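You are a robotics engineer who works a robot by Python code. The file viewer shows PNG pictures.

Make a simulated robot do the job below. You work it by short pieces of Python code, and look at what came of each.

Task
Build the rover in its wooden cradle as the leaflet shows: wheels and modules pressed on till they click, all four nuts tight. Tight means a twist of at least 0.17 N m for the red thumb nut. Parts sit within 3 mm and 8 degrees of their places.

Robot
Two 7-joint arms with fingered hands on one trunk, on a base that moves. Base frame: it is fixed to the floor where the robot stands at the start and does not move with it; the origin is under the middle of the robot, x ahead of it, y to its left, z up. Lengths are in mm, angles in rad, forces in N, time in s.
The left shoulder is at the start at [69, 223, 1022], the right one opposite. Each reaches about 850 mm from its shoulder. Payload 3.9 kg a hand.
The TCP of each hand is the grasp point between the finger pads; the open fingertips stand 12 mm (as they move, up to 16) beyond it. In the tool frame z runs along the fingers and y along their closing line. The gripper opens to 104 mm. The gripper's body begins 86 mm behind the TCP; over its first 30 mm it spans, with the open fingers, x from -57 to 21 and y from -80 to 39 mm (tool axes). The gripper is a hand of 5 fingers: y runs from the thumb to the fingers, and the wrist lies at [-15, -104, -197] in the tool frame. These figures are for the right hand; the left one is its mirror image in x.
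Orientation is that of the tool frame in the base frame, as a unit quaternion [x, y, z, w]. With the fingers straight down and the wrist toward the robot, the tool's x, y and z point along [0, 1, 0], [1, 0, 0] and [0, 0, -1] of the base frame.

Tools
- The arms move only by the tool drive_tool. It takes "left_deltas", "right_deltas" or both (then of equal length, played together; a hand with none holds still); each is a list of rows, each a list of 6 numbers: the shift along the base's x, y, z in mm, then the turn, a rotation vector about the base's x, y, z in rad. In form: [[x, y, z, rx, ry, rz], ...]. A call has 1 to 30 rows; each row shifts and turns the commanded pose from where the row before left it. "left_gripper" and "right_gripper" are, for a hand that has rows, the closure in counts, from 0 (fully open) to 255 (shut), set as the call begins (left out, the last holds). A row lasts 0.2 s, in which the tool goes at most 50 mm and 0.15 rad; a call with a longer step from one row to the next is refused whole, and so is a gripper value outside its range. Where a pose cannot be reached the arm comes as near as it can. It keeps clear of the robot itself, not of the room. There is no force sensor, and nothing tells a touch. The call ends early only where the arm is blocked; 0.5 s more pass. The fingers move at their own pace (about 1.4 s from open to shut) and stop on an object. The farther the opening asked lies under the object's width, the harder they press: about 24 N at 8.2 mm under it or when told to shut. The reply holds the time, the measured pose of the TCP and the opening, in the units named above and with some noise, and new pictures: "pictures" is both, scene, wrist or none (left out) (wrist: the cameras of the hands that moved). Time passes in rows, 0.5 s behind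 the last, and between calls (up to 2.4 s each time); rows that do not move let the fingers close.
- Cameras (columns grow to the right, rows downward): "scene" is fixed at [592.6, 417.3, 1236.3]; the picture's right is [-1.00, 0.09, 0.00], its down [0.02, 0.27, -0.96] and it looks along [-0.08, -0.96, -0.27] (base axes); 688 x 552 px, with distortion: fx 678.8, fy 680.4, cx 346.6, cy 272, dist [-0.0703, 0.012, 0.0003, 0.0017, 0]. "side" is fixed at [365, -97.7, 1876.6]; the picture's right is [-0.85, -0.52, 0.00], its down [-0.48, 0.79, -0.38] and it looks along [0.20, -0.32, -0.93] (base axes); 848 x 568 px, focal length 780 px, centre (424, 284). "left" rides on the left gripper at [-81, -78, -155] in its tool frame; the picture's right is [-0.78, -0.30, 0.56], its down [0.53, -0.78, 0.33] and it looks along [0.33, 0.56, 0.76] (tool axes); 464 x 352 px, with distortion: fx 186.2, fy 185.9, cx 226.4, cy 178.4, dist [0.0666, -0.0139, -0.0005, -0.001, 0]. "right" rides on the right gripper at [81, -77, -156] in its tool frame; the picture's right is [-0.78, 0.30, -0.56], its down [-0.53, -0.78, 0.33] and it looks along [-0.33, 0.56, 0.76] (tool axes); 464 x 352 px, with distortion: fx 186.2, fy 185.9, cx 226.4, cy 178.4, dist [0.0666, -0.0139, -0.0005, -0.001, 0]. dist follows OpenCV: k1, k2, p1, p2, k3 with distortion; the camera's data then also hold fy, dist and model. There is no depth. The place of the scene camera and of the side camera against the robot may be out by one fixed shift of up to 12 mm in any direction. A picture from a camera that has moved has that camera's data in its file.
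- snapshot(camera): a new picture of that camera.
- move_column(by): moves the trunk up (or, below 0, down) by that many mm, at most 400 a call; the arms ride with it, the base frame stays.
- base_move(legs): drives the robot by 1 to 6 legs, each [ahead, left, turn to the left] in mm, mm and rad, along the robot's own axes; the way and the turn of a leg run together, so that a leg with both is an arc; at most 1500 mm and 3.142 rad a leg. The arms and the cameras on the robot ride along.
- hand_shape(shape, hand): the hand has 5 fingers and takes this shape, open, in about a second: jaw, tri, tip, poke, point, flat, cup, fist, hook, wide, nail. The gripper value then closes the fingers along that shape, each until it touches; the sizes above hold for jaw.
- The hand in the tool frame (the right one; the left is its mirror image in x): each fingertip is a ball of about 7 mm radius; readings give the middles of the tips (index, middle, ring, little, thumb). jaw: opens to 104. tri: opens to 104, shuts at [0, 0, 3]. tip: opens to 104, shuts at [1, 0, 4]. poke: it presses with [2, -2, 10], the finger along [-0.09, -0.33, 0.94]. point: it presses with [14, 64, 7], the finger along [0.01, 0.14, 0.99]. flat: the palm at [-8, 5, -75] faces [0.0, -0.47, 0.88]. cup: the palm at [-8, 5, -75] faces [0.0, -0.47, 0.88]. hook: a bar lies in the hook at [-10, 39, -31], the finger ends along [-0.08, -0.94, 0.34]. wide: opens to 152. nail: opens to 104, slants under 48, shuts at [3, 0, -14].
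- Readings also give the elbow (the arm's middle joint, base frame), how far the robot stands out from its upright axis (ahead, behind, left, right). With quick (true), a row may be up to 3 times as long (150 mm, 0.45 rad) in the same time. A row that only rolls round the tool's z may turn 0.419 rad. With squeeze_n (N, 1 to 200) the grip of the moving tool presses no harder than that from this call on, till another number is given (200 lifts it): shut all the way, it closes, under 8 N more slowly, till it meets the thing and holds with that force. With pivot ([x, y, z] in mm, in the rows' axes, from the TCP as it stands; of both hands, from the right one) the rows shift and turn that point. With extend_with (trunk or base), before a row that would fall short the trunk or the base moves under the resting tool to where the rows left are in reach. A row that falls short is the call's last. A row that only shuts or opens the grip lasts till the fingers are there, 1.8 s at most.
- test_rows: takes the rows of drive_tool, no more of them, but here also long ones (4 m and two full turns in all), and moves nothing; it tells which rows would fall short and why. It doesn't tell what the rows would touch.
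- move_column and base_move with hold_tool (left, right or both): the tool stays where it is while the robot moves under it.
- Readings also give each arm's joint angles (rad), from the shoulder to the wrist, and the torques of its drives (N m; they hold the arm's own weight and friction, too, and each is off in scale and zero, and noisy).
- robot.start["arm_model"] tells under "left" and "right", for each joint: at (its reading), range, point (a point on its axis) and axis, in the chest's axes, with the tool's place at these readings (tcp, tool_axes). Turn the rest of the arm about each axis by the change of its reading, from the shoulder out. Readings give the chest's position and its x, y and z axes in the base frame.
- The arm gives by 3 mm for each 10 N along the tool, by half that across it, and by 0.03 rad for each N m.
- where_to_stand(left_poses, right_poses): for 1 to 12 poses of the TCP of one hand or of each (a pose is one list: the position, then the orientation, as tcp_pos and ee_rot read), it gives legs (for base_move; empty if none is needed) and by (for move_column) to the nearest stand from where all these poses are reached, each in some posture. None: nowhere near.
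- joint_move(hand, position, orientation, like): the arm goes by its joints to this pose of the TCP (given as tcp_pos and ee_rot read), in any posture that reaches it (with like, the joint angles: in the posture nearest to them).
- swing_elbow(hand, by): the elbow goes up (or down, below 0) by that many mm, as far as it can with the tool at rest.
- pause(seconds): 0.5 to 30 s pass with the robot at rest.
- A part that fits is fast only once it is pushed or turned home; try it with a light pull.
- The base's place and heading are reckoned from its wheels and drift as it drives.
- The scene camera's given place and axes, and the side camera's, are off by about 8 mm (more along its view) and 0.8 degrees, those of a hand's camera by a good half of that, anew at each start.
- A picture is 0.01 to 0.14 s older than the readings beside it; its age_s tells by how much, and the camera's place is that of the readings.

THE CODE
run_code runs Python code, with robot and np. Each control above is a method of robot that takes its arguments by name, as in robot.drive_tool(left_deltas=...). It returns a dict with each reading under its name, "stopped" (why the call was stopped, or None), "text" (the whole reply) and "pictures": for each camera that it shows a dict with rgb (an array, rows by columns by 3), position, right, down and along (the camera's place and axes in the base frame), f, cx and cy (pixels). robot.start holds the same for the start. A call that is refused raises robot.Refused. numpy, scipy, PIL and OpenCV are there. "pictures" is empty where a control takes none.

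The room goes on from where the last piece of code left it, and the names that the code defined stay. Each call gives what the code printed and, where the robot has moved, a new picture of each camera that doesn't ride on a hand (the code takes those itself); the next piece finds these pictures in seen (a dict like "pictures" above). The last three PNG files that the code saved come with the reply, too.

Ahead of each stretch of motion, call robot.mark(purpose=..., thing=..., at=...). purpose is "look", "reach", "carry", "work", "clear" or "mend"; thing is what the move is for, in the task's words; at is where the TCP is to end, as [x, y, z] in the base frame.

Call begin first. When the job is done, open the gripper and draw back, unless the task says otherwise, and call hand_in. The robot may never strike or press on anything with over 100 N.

Request:
begin()

```text
The code runs in /workdir/runs/start0.
time_s: 0.0
left_tcp_pos: [369.3, -20.7, 1097.4]
left_ee_rot: [0.707, 0.707, -0.001, -0.001]
left_width: 103.6
left_shape: jaw
left_fingertips: [[-5.9, 58.0, 3.3], [11.2, 58.9, 3.7], [27.9, 60.3, -0.4], [43.2, 56.6, -19.3], [-0.2, -59.0, 1.9]]
left_joint angles: [2.311, 0.202, -1.122, 1.878, -1.55, 2.009, -1.484]
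left_joint torques: [10.73, 0.73, 6.47, -3.26, -0.79, 0.11, -0.18]
left_elbow: [343.4, 271.3, 1193.4]
right_tcp_pos: [308.5, -375.9, 1192.4]
right_ee_rot: [0.707, 0.707, 0.001, -0.001]
right_width: 103.7
right_shape: jaw
right_fingertips: [[5.4, 58.5, 2.9], [-11.6, 59.2, 3.8], [-27.8, 59.0, 0.3], [-42.8, 57.0, -18.7], [-0.3, -59.5, 2.2]]
right_joint angles: [0.672, 2.117, 0.468, 1.787, 2.152, -1.674, 0.428]
right_joint torques: [0.41, 9.68, 3.78, -3.97, -0.36, 0.54, -0.07]
right_elbow: [3.7, -496.7, 1188.8]
trunk travel left (down, up): [-150.0, 241.0]
robot x, y, heading: [0.5, -0.1, 0.0]
stands out: [445.0, 433.0, 335.0, 578.0]
chest position: [31.1, -1.0, 1028.7]
chest axes: [[0.9785, 0.0004, -0.2063], [0.0, 1.0, 0.0018], [0.2063, -0.0017, 0.9785]]
at 0 s; pictures: scene, side
```

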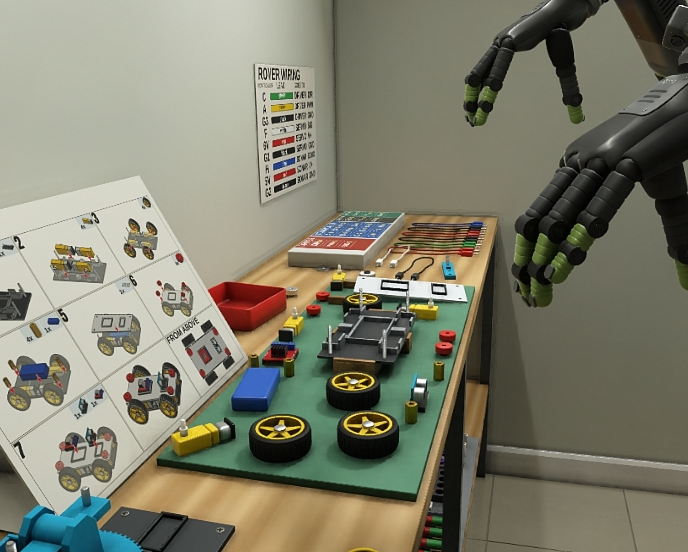

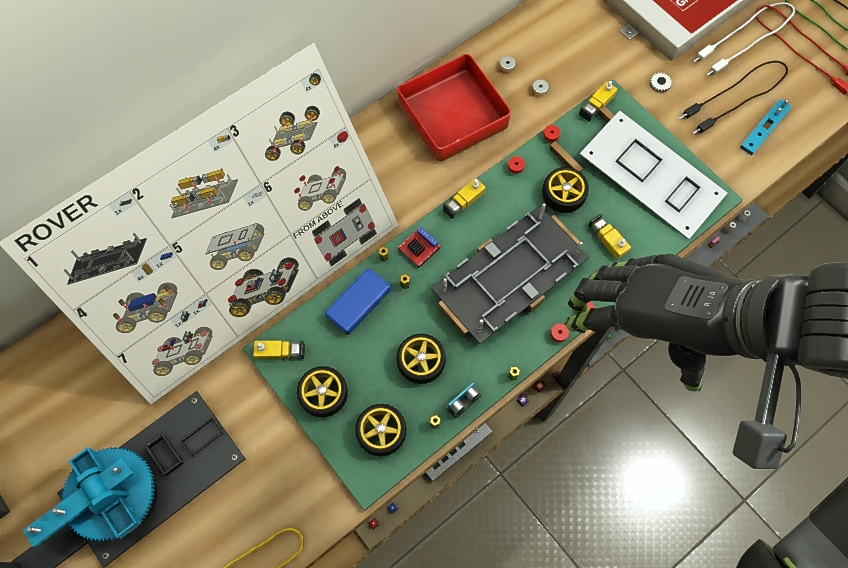

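```python
from PIL import Image
import cv2, json
st=robot.start
print(st.keys())
P=st['pictures']
for k,v in P.items():
    print(k,{a:b for a,b in v.items() if a!='rgb'})
def crop(rgb,box,s,name):
    im=Image.fromarray(rgb).crop(box)
    im=im.resize((int(im.width*s),int(im.height*s)),Image.LANCZOS); im.save(name); return im
crop(P['side']['rgb'],(0,30,410,410),3.5,'a.png')
crop(P['scene']['rgb'],(0,165,260,525),4,'b.png')
crop(P['side']['rgb'],(230,60,760,520),3,'c.png')
print(st['arm_model'])
```

```text
dict_keys(['stopped', 'text', 'time_s', 'left_tcp_pos', 'left_ee_rot', 'left_width', 'left_shape', 'left_fingertips', 'left_joint angles', 'left_joint torques', 'left_elbow', 'right_tcp_pos', 'right_ee_rot', 'right_width', 'right_shape', 'right_fingertips', 'right_joint angles', 'right_joint torques', 'right_elbow', 'trunk travel left (down, up)', 'robot x, y, heading', 'stands out', 'chest position', 'chest axes', 'pictures', 'arm_model'])
scene {'position': array([ 592.6,  417.3, 1236.3]), 'right': array([-0.9962,  0.0866,  0.    ]), 'down': array([ 0.0235,  0.2704, -0.9625]), 'along': array([-0.0834, -0.9589, -0.2714]), 'f': 678.8, 'cx': 346.6, 'cy': 272.0, 'fy': 680.4, 'dist': array([-0.0703,  0.012 ,  0.0003,  0.0017,  0.    ]), 'model': 'radial', 'age_s': 0.053}
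right {'position': array([ 230.4, -296.9, 1347.9]), 'right': array([ 0.2955, -0.7767,  0.5563]), 'down': array([-0.777 , -0.5342, -0.3329]), 'along': array([ 0.5557, -0.3339, -0.7614]), 'f': 186.2, 'cx': 226.4, 'cy': 178.4, 'fy': 185.9, 'dist': array([ 0.0666, -0.0139, -0.0005, -0.001 ,  0.    ]), 'model': 'radial', 'age_s': 0.044}
left {'position': array([ 290.6, -102.6, 1253.1]), 'right': array([-0.2946, -0.7776, -0.5556]), 'down': array([-0.7786,  0.5323, -0.3324]), 'along': array([ 0.5542,  0.3346, -0.7621]), 'f': 186.2, 'cx': 226.4, 'cy': 178.4, 'fy': 185.9, 'dist': array([ 0.0666, -0.0139, -0.0005, -0.001 ,  0.    ]), 'model': 'radial', 'age_s': 0.043}
side {'position': array([ 365. ,  -97.7, 1876.6]), 'right': array([-0.8534, -0.5213,  0.    ]), 'down': array([-0.4829,  0.7905, -0.3766]), 'along': array([ 0.1963, -0.3214, -0.9264]), 'f': 780.3, 'cx': 424.0, 'cy': 284.0, 'age_s': 0.07}
{'left': {'at': [2.31064, 0.20211, -1.12172, 1.87728, -1.54933, 2.00957, -1.48405], 'range': [[-1.15192, 2.96706], [-0.40143, 2.56563], [-2.56563, 2.56563], [0.03491, 2.51327], [-2.86234, 2.86234], [-2.00713, 2.00713], [-3.00197, 3.00197]], 'point': [[39.3, 155.4, 0.2], [39.4, 224.9, 0.1], [110.4, 244.7, 65.0], [273.1, 273.3, 225.4], [250.1, 184.6, 262.4], [173.9, -0.8, 308.4], [215.3, -0.9, 272.2]], 'axis': [[-0.0004, -1.0, 0.0017], [-0.6746, 0.0015, 0.7381], [-0.7232, -0.2017, -0.6606], [0.6719, -0.4265, -0.6054], [0.3704, 0.9015, -0.2239], [0.6556, -0.083, 0.7505], [-0.7531, 0.0016, 0.658]], 'slides': [False, False, False, False, False, False, False], 'tcp': [316.6, -16.3, 136.9], 'tool_axes': [[-0.0012, 1.0, -0.0038], [0.9787, 0.0019, 0.2054], [0.2054, -0.0035, -0.9787]]}, 'right': {'at': [0.67143, 2.11743, 0.46792, 1.78774, 2.15147, -1.6736, 0.42761], 'range': [[-1.15192, 2.96706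], [-0.40143, 2.56563], [-2.56563, 2.56563], [0.03491, 2.51327], [-2.86234, 2.86234], [-2.00713, 2.00713], [-3.00197, 3.00197]], 'point': [[39.2, -151.7, 0.8], [39.2, -221.2, 0.9], [7.4, -305.1, 41.0], [-57.7, -496.1, 151.8], [-12.0, -471.7, 235.9], [94.5, -386.6, 389.9], [136.0, -386.7, 353.7]], 'axis': [[-0.0004, -1.0, 0.0017], [-0.7826, -0.0008, -0.6225], [-0.3239, -0.8535, 0.4083], [-0.8274, 0.4648, 0.3152], [0.5178, 0.4139, 0.7487], [0.272, -0.9094, 0.3146], [0.7537, -0.002, -0.6572]], 'slides': [False, False, False, False, False, False, False], 'tcp': [237.4, -372.1, 218.4], 'tool_axes': [[0.0006, 1.0, -0.0023], [0.9785, -0.0001, 0.2064], [0.2064, -0.0024, -0.9785]]}}
at 0 s; pictures: a.png, b.png, c.png
```

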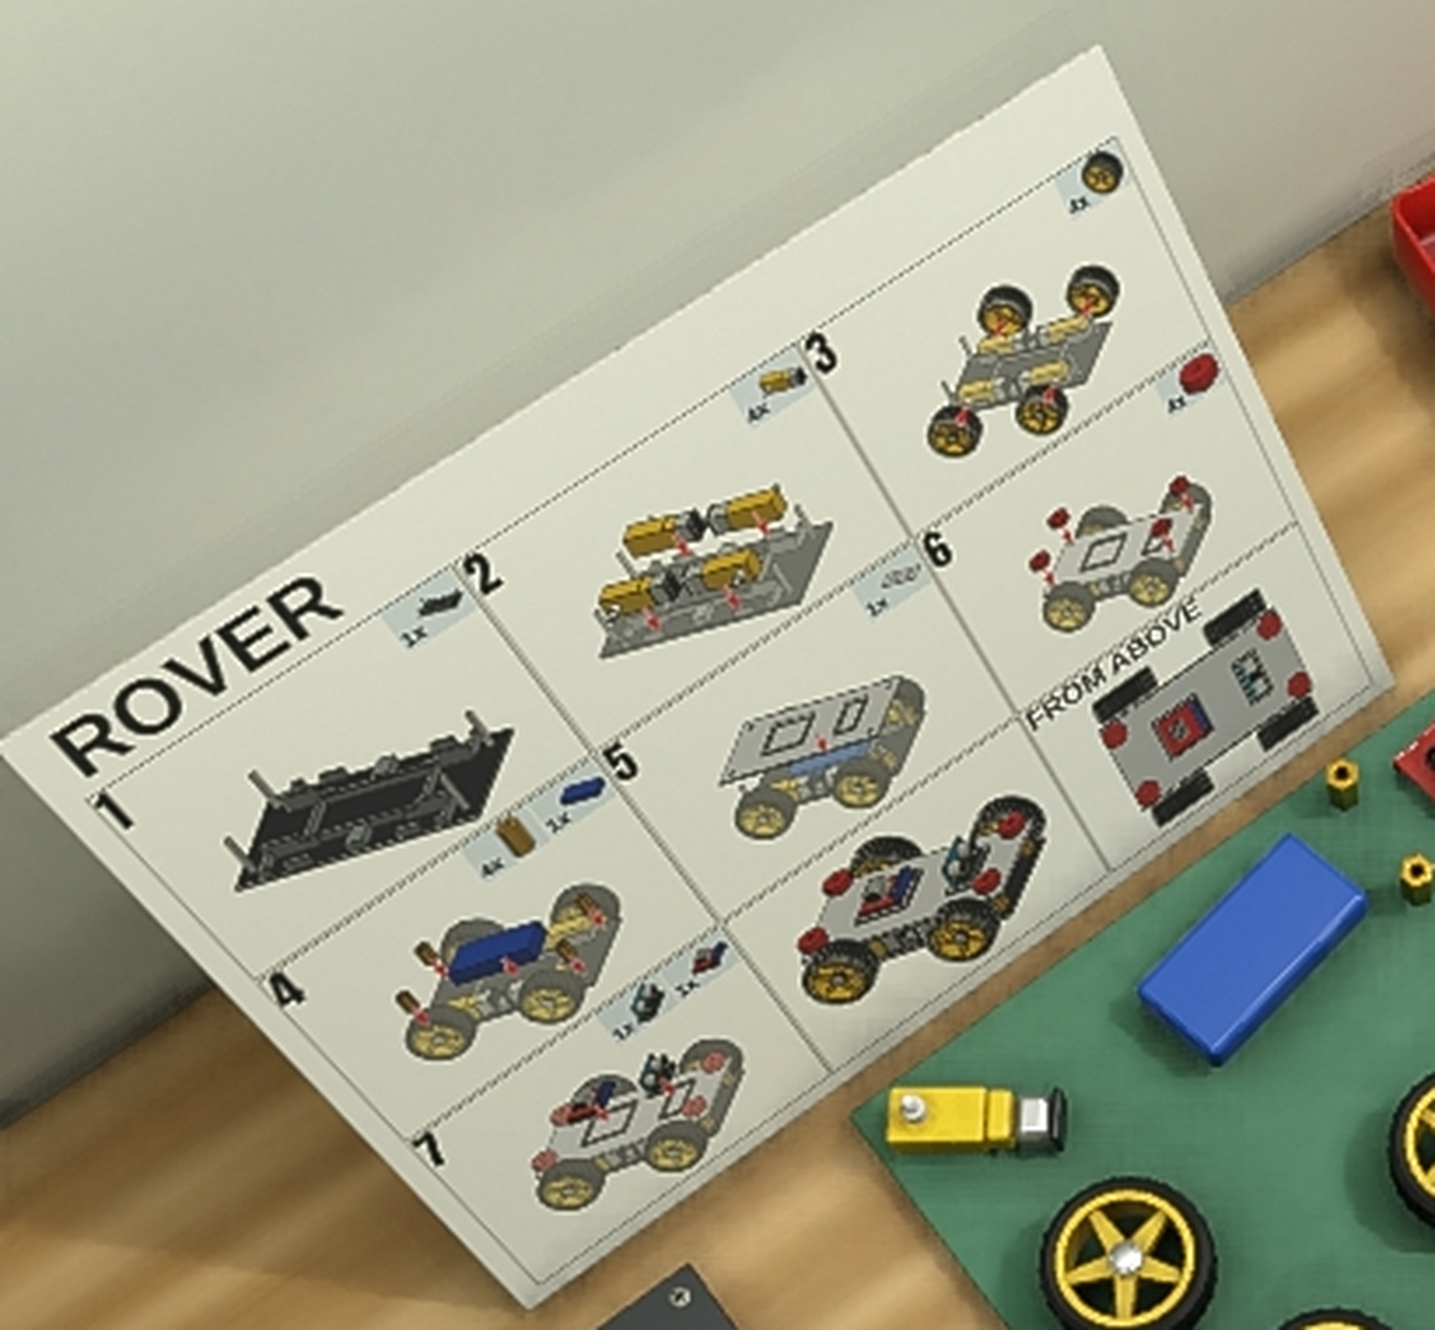

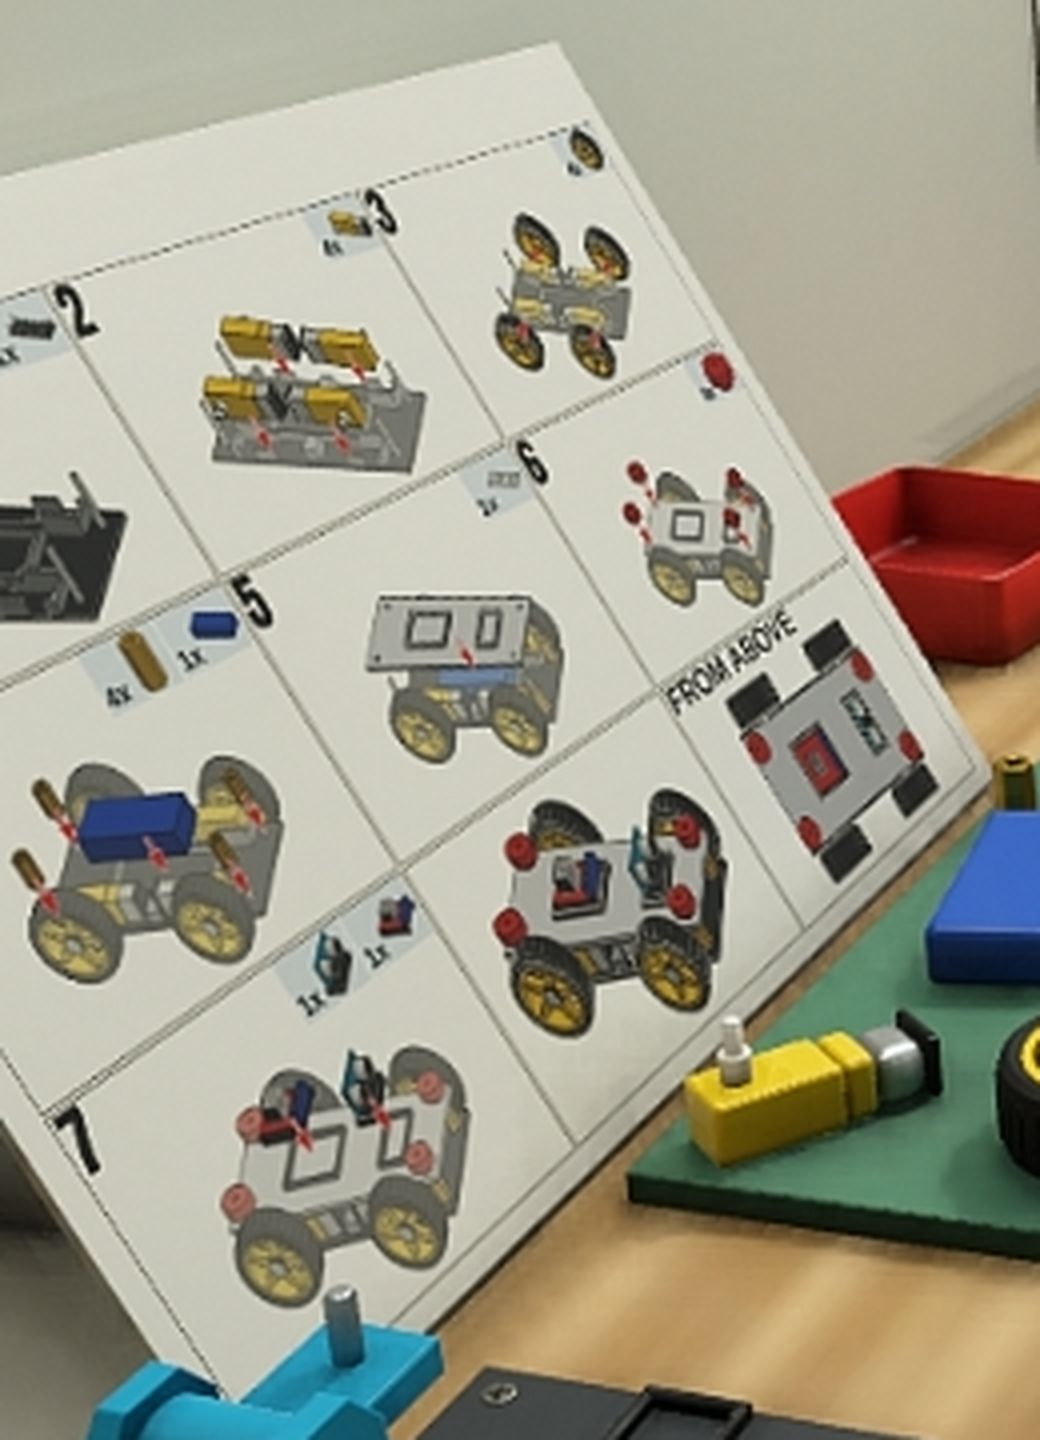

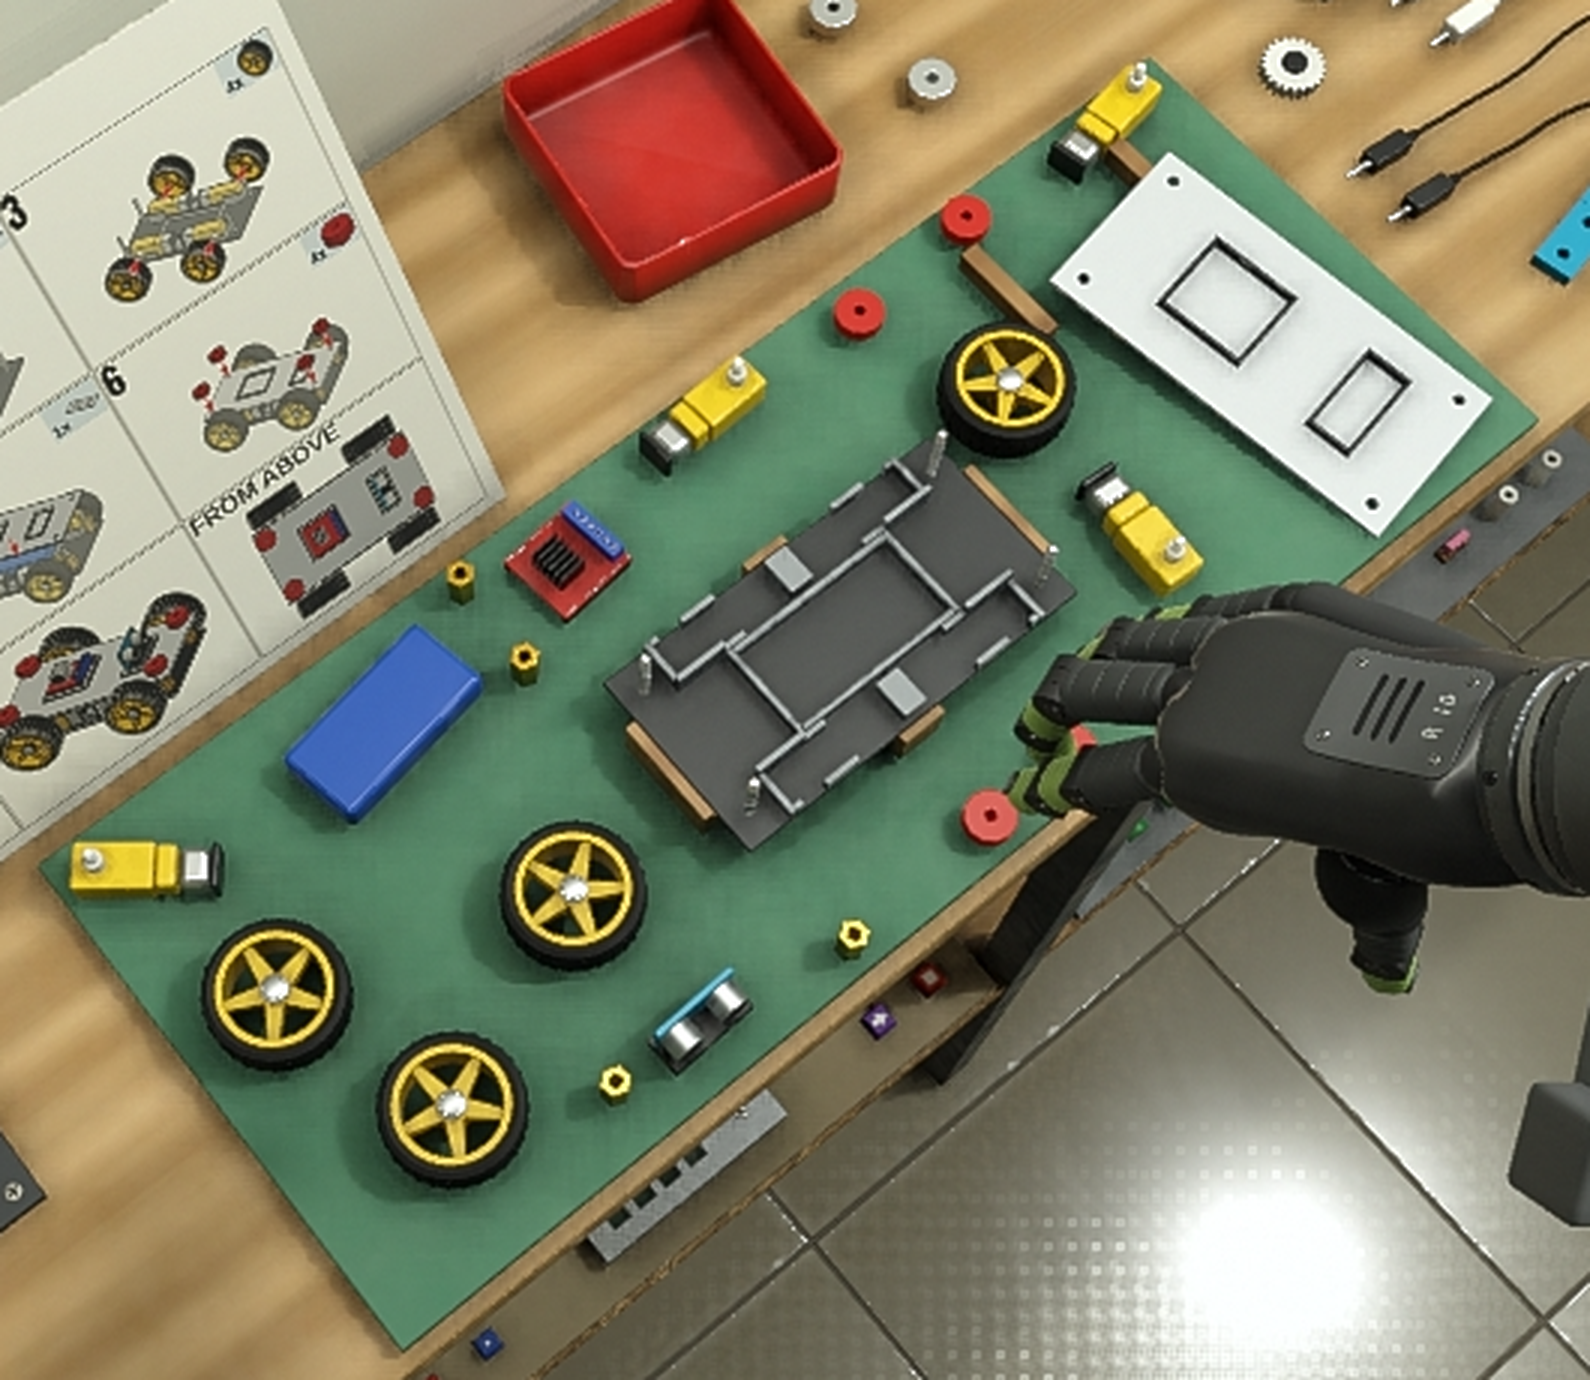

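```python
from scipy.spatial.transform import Rotation as Rot
from scipy.optimize import least_squares
np.set_printoptions(precision=2,suppress=True,linewidth=160)
def Kd(c):
    K=np.array([[c['f'],0,c['cx']],[0,c.get('fy',c['f']),c['cy']],[0,0,1.]])
    return K,np.array(c.get('dist',np.zeros(5)),float)
def Rc(c): 
    M=np.array([c['right'],c['down'],c['along']],float)
    u,s,vt=np.linalg.svd(M); return u@vt
def proj(c,X):
    X=np.atleast_2d(np.array(X,float)); K,d=Kd(c)
    Y=(X-c['position'])@Rc(c).T
    x=Y[:,0]/Y[:,2]; y=Y[:,1]/Y[:,2]; r2=x*x+y*y
    k=1+d[0]*r2+d[1]*r2*r2+d[4]*r2**3
    xd=x*k+2*d[2]*x*y+d[3]*(r2+2*x*x); yd=y*k+d[2]*(r2+2*y*y)+2*d[3]*x*y
    return np.c_[K[0,0]*xd+K[0,2],K[1,1]*yd+K[1,2]]
def ray(c,uv):
    K,d=Kd(c)
    p=cv2.undistortPointsIter(np.array(uv,float).reshape(-1,1,2),K,d,None,None,(cv2.TERM_CRITERIA_COUNT|cv2.TERM_CRITERIA_EPS,50,1e-9)).reshape(-1,2)
    v=np.c_[p,np.ones(len(p))]@Rc(c); v/=np.linalg.norm(v,axis=1)[:,None]
    return v[0] if np.ndim(uv)==1 else v
def onz(c,uv,z):
    v=ray(c,uv); p=np.array(c['position'])
    if v.ndim==1: return p+v*(z-p[2])/v[2]
    return p+v*((z-p[2])/v[:,2])[:,None]
def tri(obs):
    A=np.zeros((3,3));b=np.zeros(3)
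    for c,uv in obs:
        v=ray(c,uv);M=np.eye(3)-np.outer(v,v);A+=M;b+=M@c['position']
    X=np.linalg.solve(A,b)
    return X,[ (proj(c,X)[0]-uv).round(1).tolist() for c,uv in obs]
def snap(name,n=1):
    ims=[]
    for i in range(n):
        r=robot.snapshot(camera=name); c=r['pictures'][name]; ims.append(c['rgb'].astype(float))
    c=dict(c); c['rgb']=np.clip(np.mean(ims,0)+.5,0,255).astype(np.uint8); return c
from PIL import ImageDraw
def zoom(c,box,s,name,grid=10,pts=None,gamma=1.0,lines=None):
    rgb=c['rgb'] if isinstance(c,dict) else c
    if gamma!=1: rgb=(255*(rgb/255.)**gamma).astype(np.uint8)
    box=[int(b) for b in box]
    im=Image.fromarray(rgb).crop(box); im=im.resize((int(im.width*s),int(im.height*s)),Image.BICUBIC)
    d=ImageDraw.Draw(im)
    f=lambda u,v:((u+.5-box[0])*s,(v+.5-box[1])*s)
    if grid:
        for u in range((box[0]//grid+1)*grid,box[2],grid):
            x,_=f(u,0); d.line([(x,0),(x,8)],fill=(255,0,255)); d.text((x+2,8),str(u),fill=(255,0,255))
        for v in range((box[1]//grid+1)*grid,box[3],grid):
            _,y=f(0,v); d.line([(0,y),(8,y)],fill=(255,0,255)); d.text((10,y-5),str(v),fill=(255,0,255))
        for u in range((box[0]//grid+1)*grid,box[2],grid):
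            for v in range((box[1]//grid+1)*grid,box[3],grid):
                x,y=f(u,v); d.ellipse([x-1,y-1,x+1,y+1],fill=(255,0,255))
    if pts is not None:
        for u,v in pts:
            x,y=f(u,v); d.line([(x-5,y),(x+5,y)],fill=(0,255,255)); d.line([(x,y-5),(x,y+5)],fill=(0,255,255))
    if lines is not None:
        for L in lines:
            d.line([f(u,v) for u,v in L],fill=(0,255,255))
    if name: im.save(name)
    return im
S0=snap('side',8); C0=snap('scene',8)
R0=snap('right',4); L0=snap('left',4)
zoom(R0,(0,0,464,352),3,'a.png',grid=0); zoom(L0,(0,0,464,352),3,'b.png',grid=0)
zoom(C0,(140,250,500,520),4.4,'c.png',grid=20)
print(robot.snapshot(camera='side')['text'])
```

```text
taken
at 0 s; pictures: a.png, b.png, c.png
```

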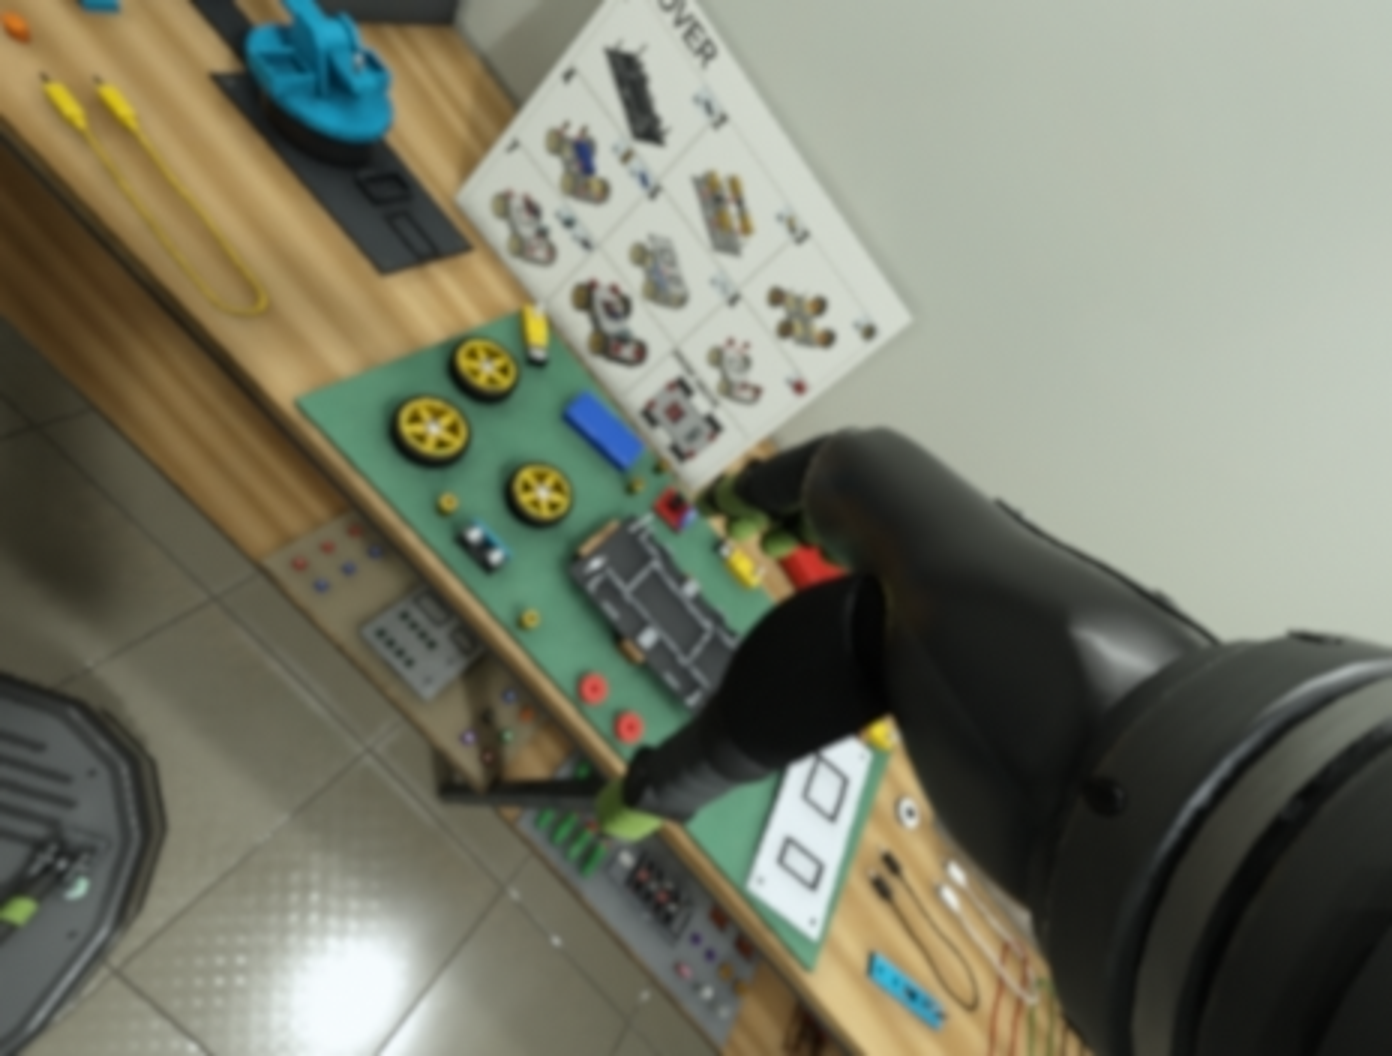

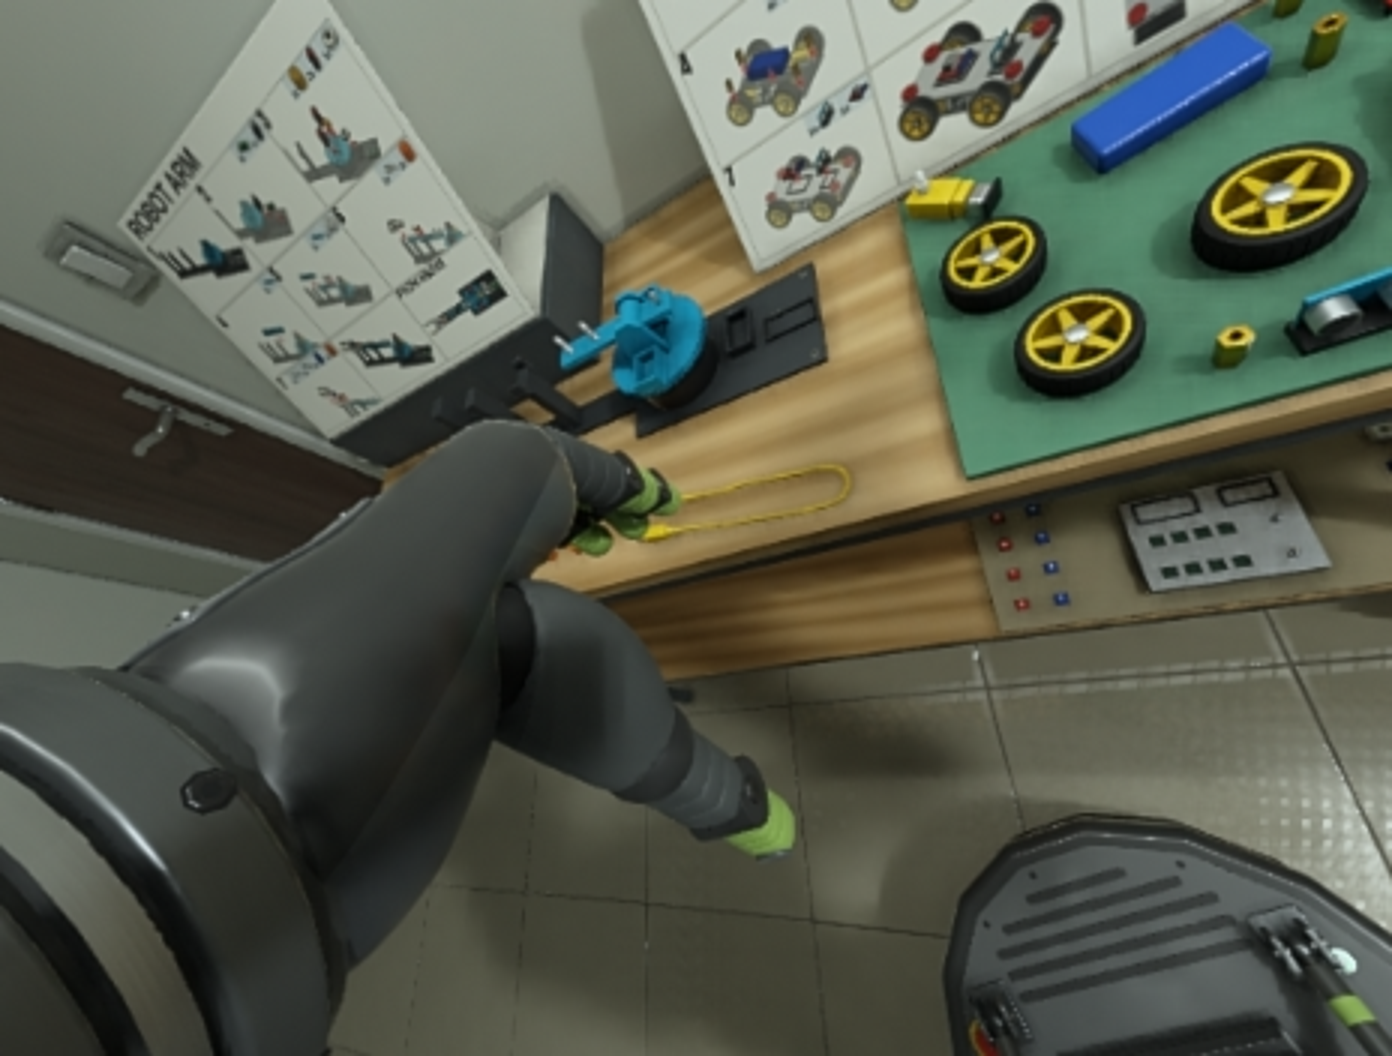

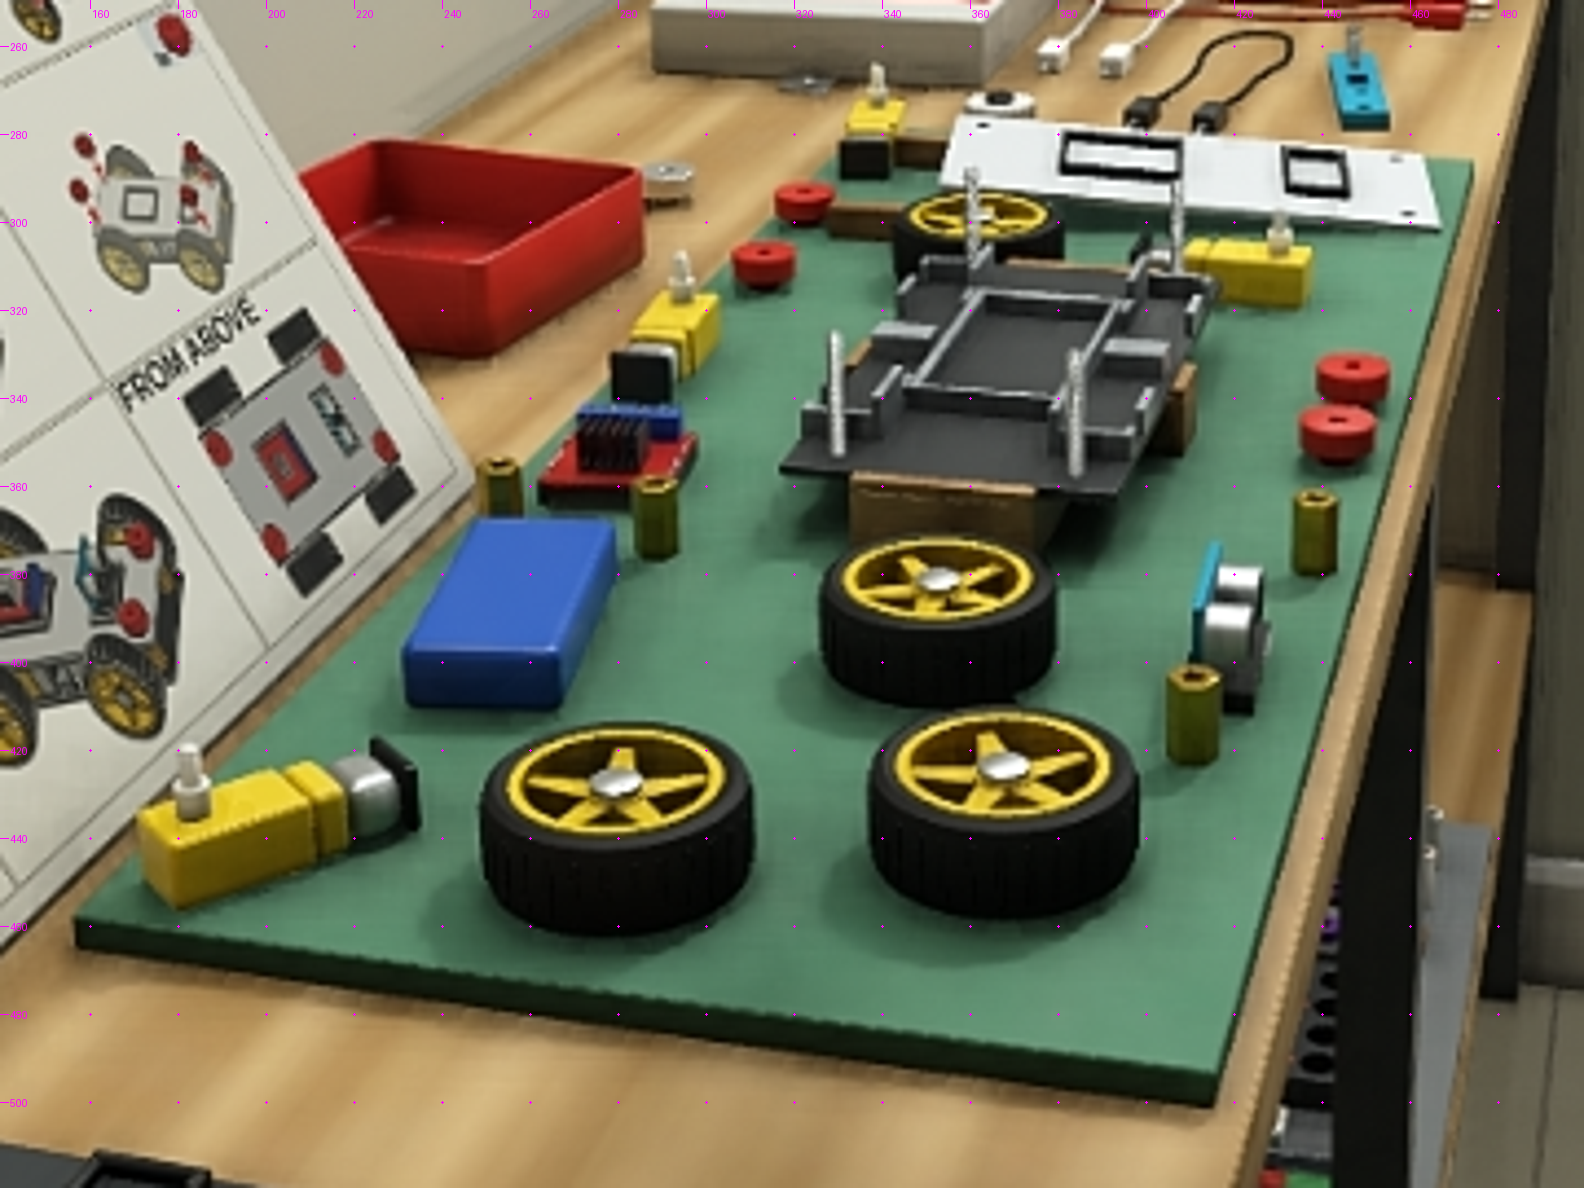

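```python
zoom(S0,(420,190,600,360),8,'a.png',grid=10)
zoom(S0,(235,220,455,470),6,'b.png',grid=10)
zoom(S0,(430,70,750,270),5,'c.png',grid=10)
```

```text
at 0 s; pictures: a.png, b.png, c.png
```

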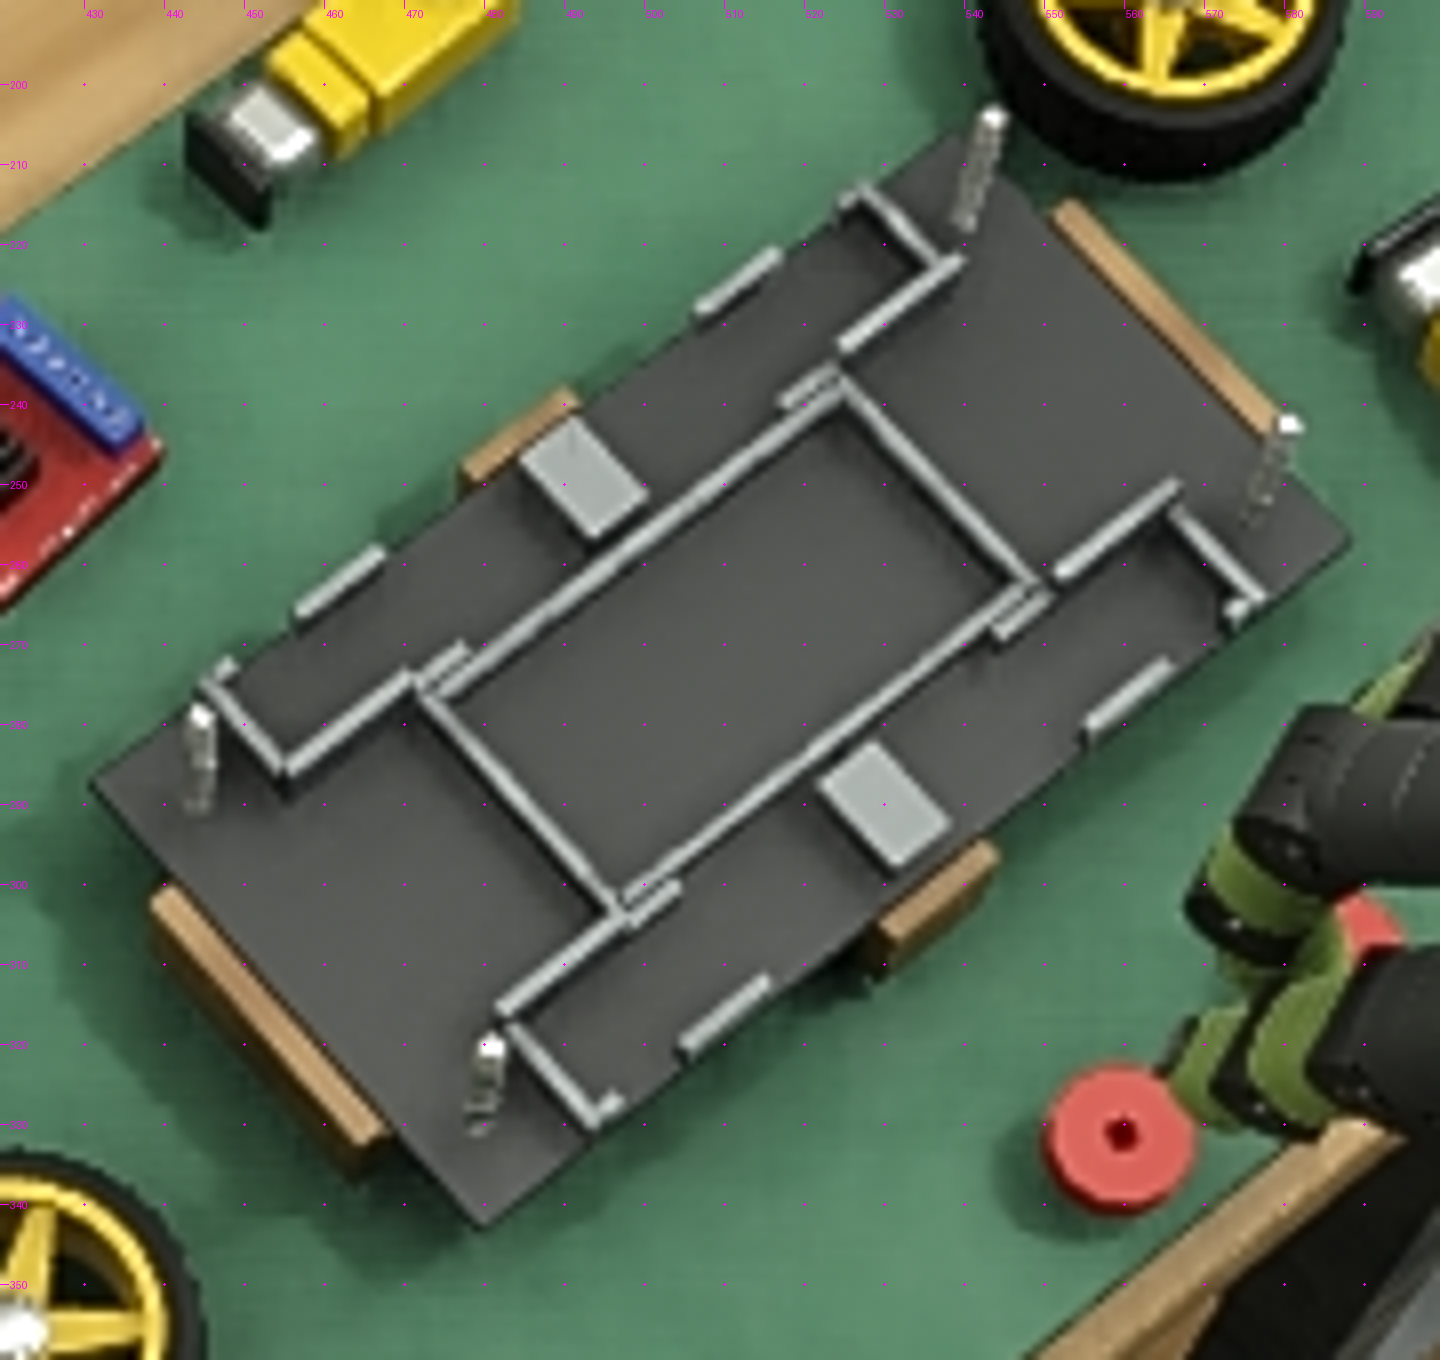

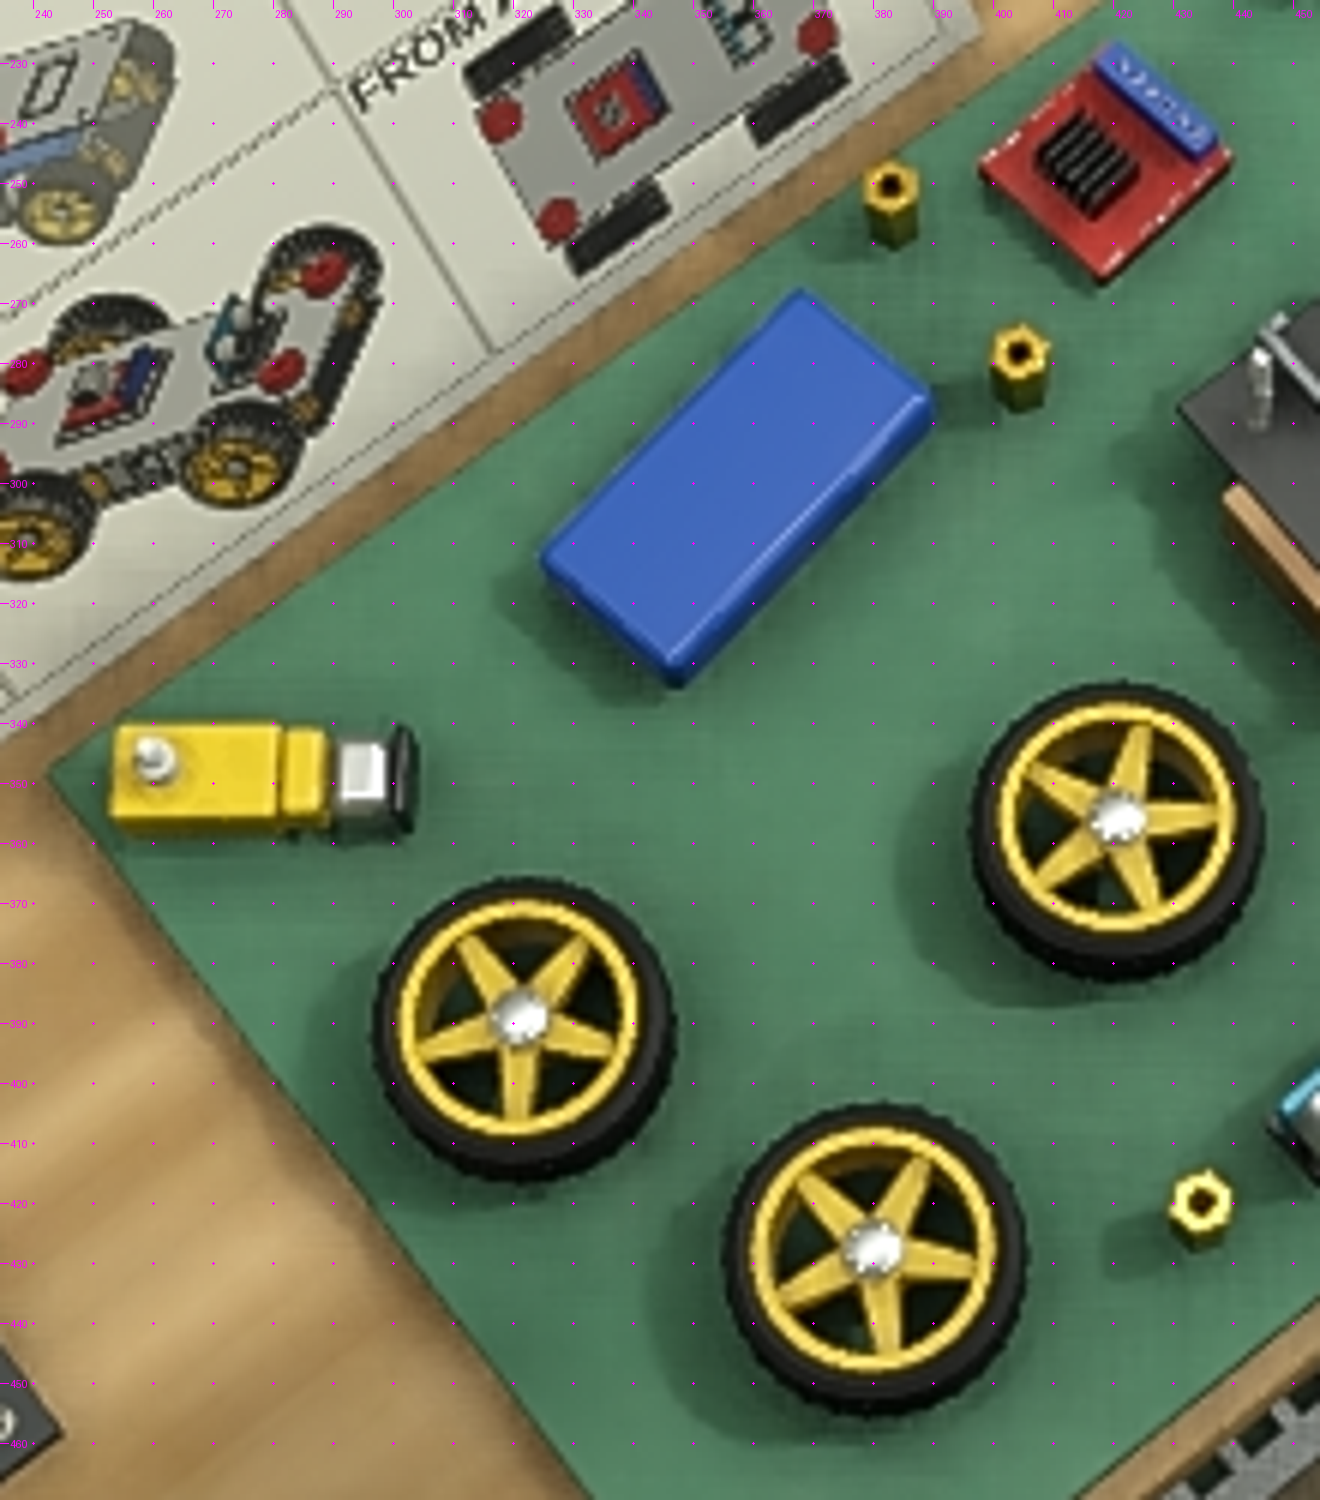

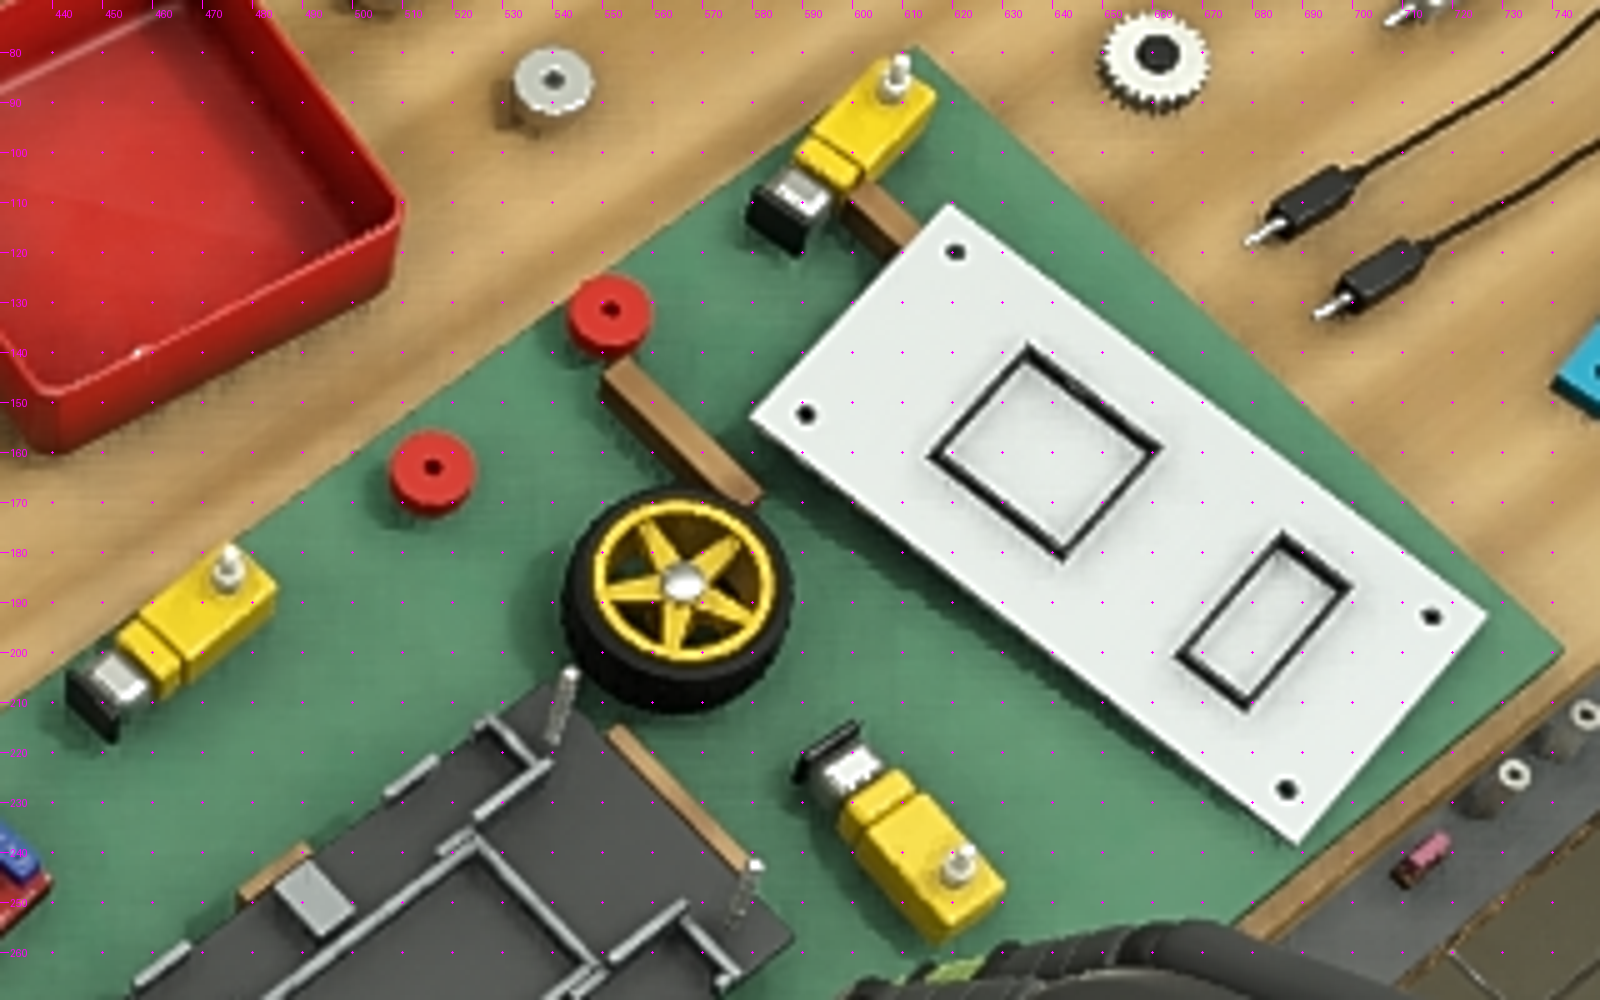

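```python
zoom(C0,(305,255,480,380),9,'a.png',grid=10)
zoom(C0,(150,295,330,475),8,'b.png',grid=10)
zoom(C0,(310,320,470,510),7.5,'c.png',grid=10)
```

```text
at 0 s; pictures: a.png, b.png, c.png
```

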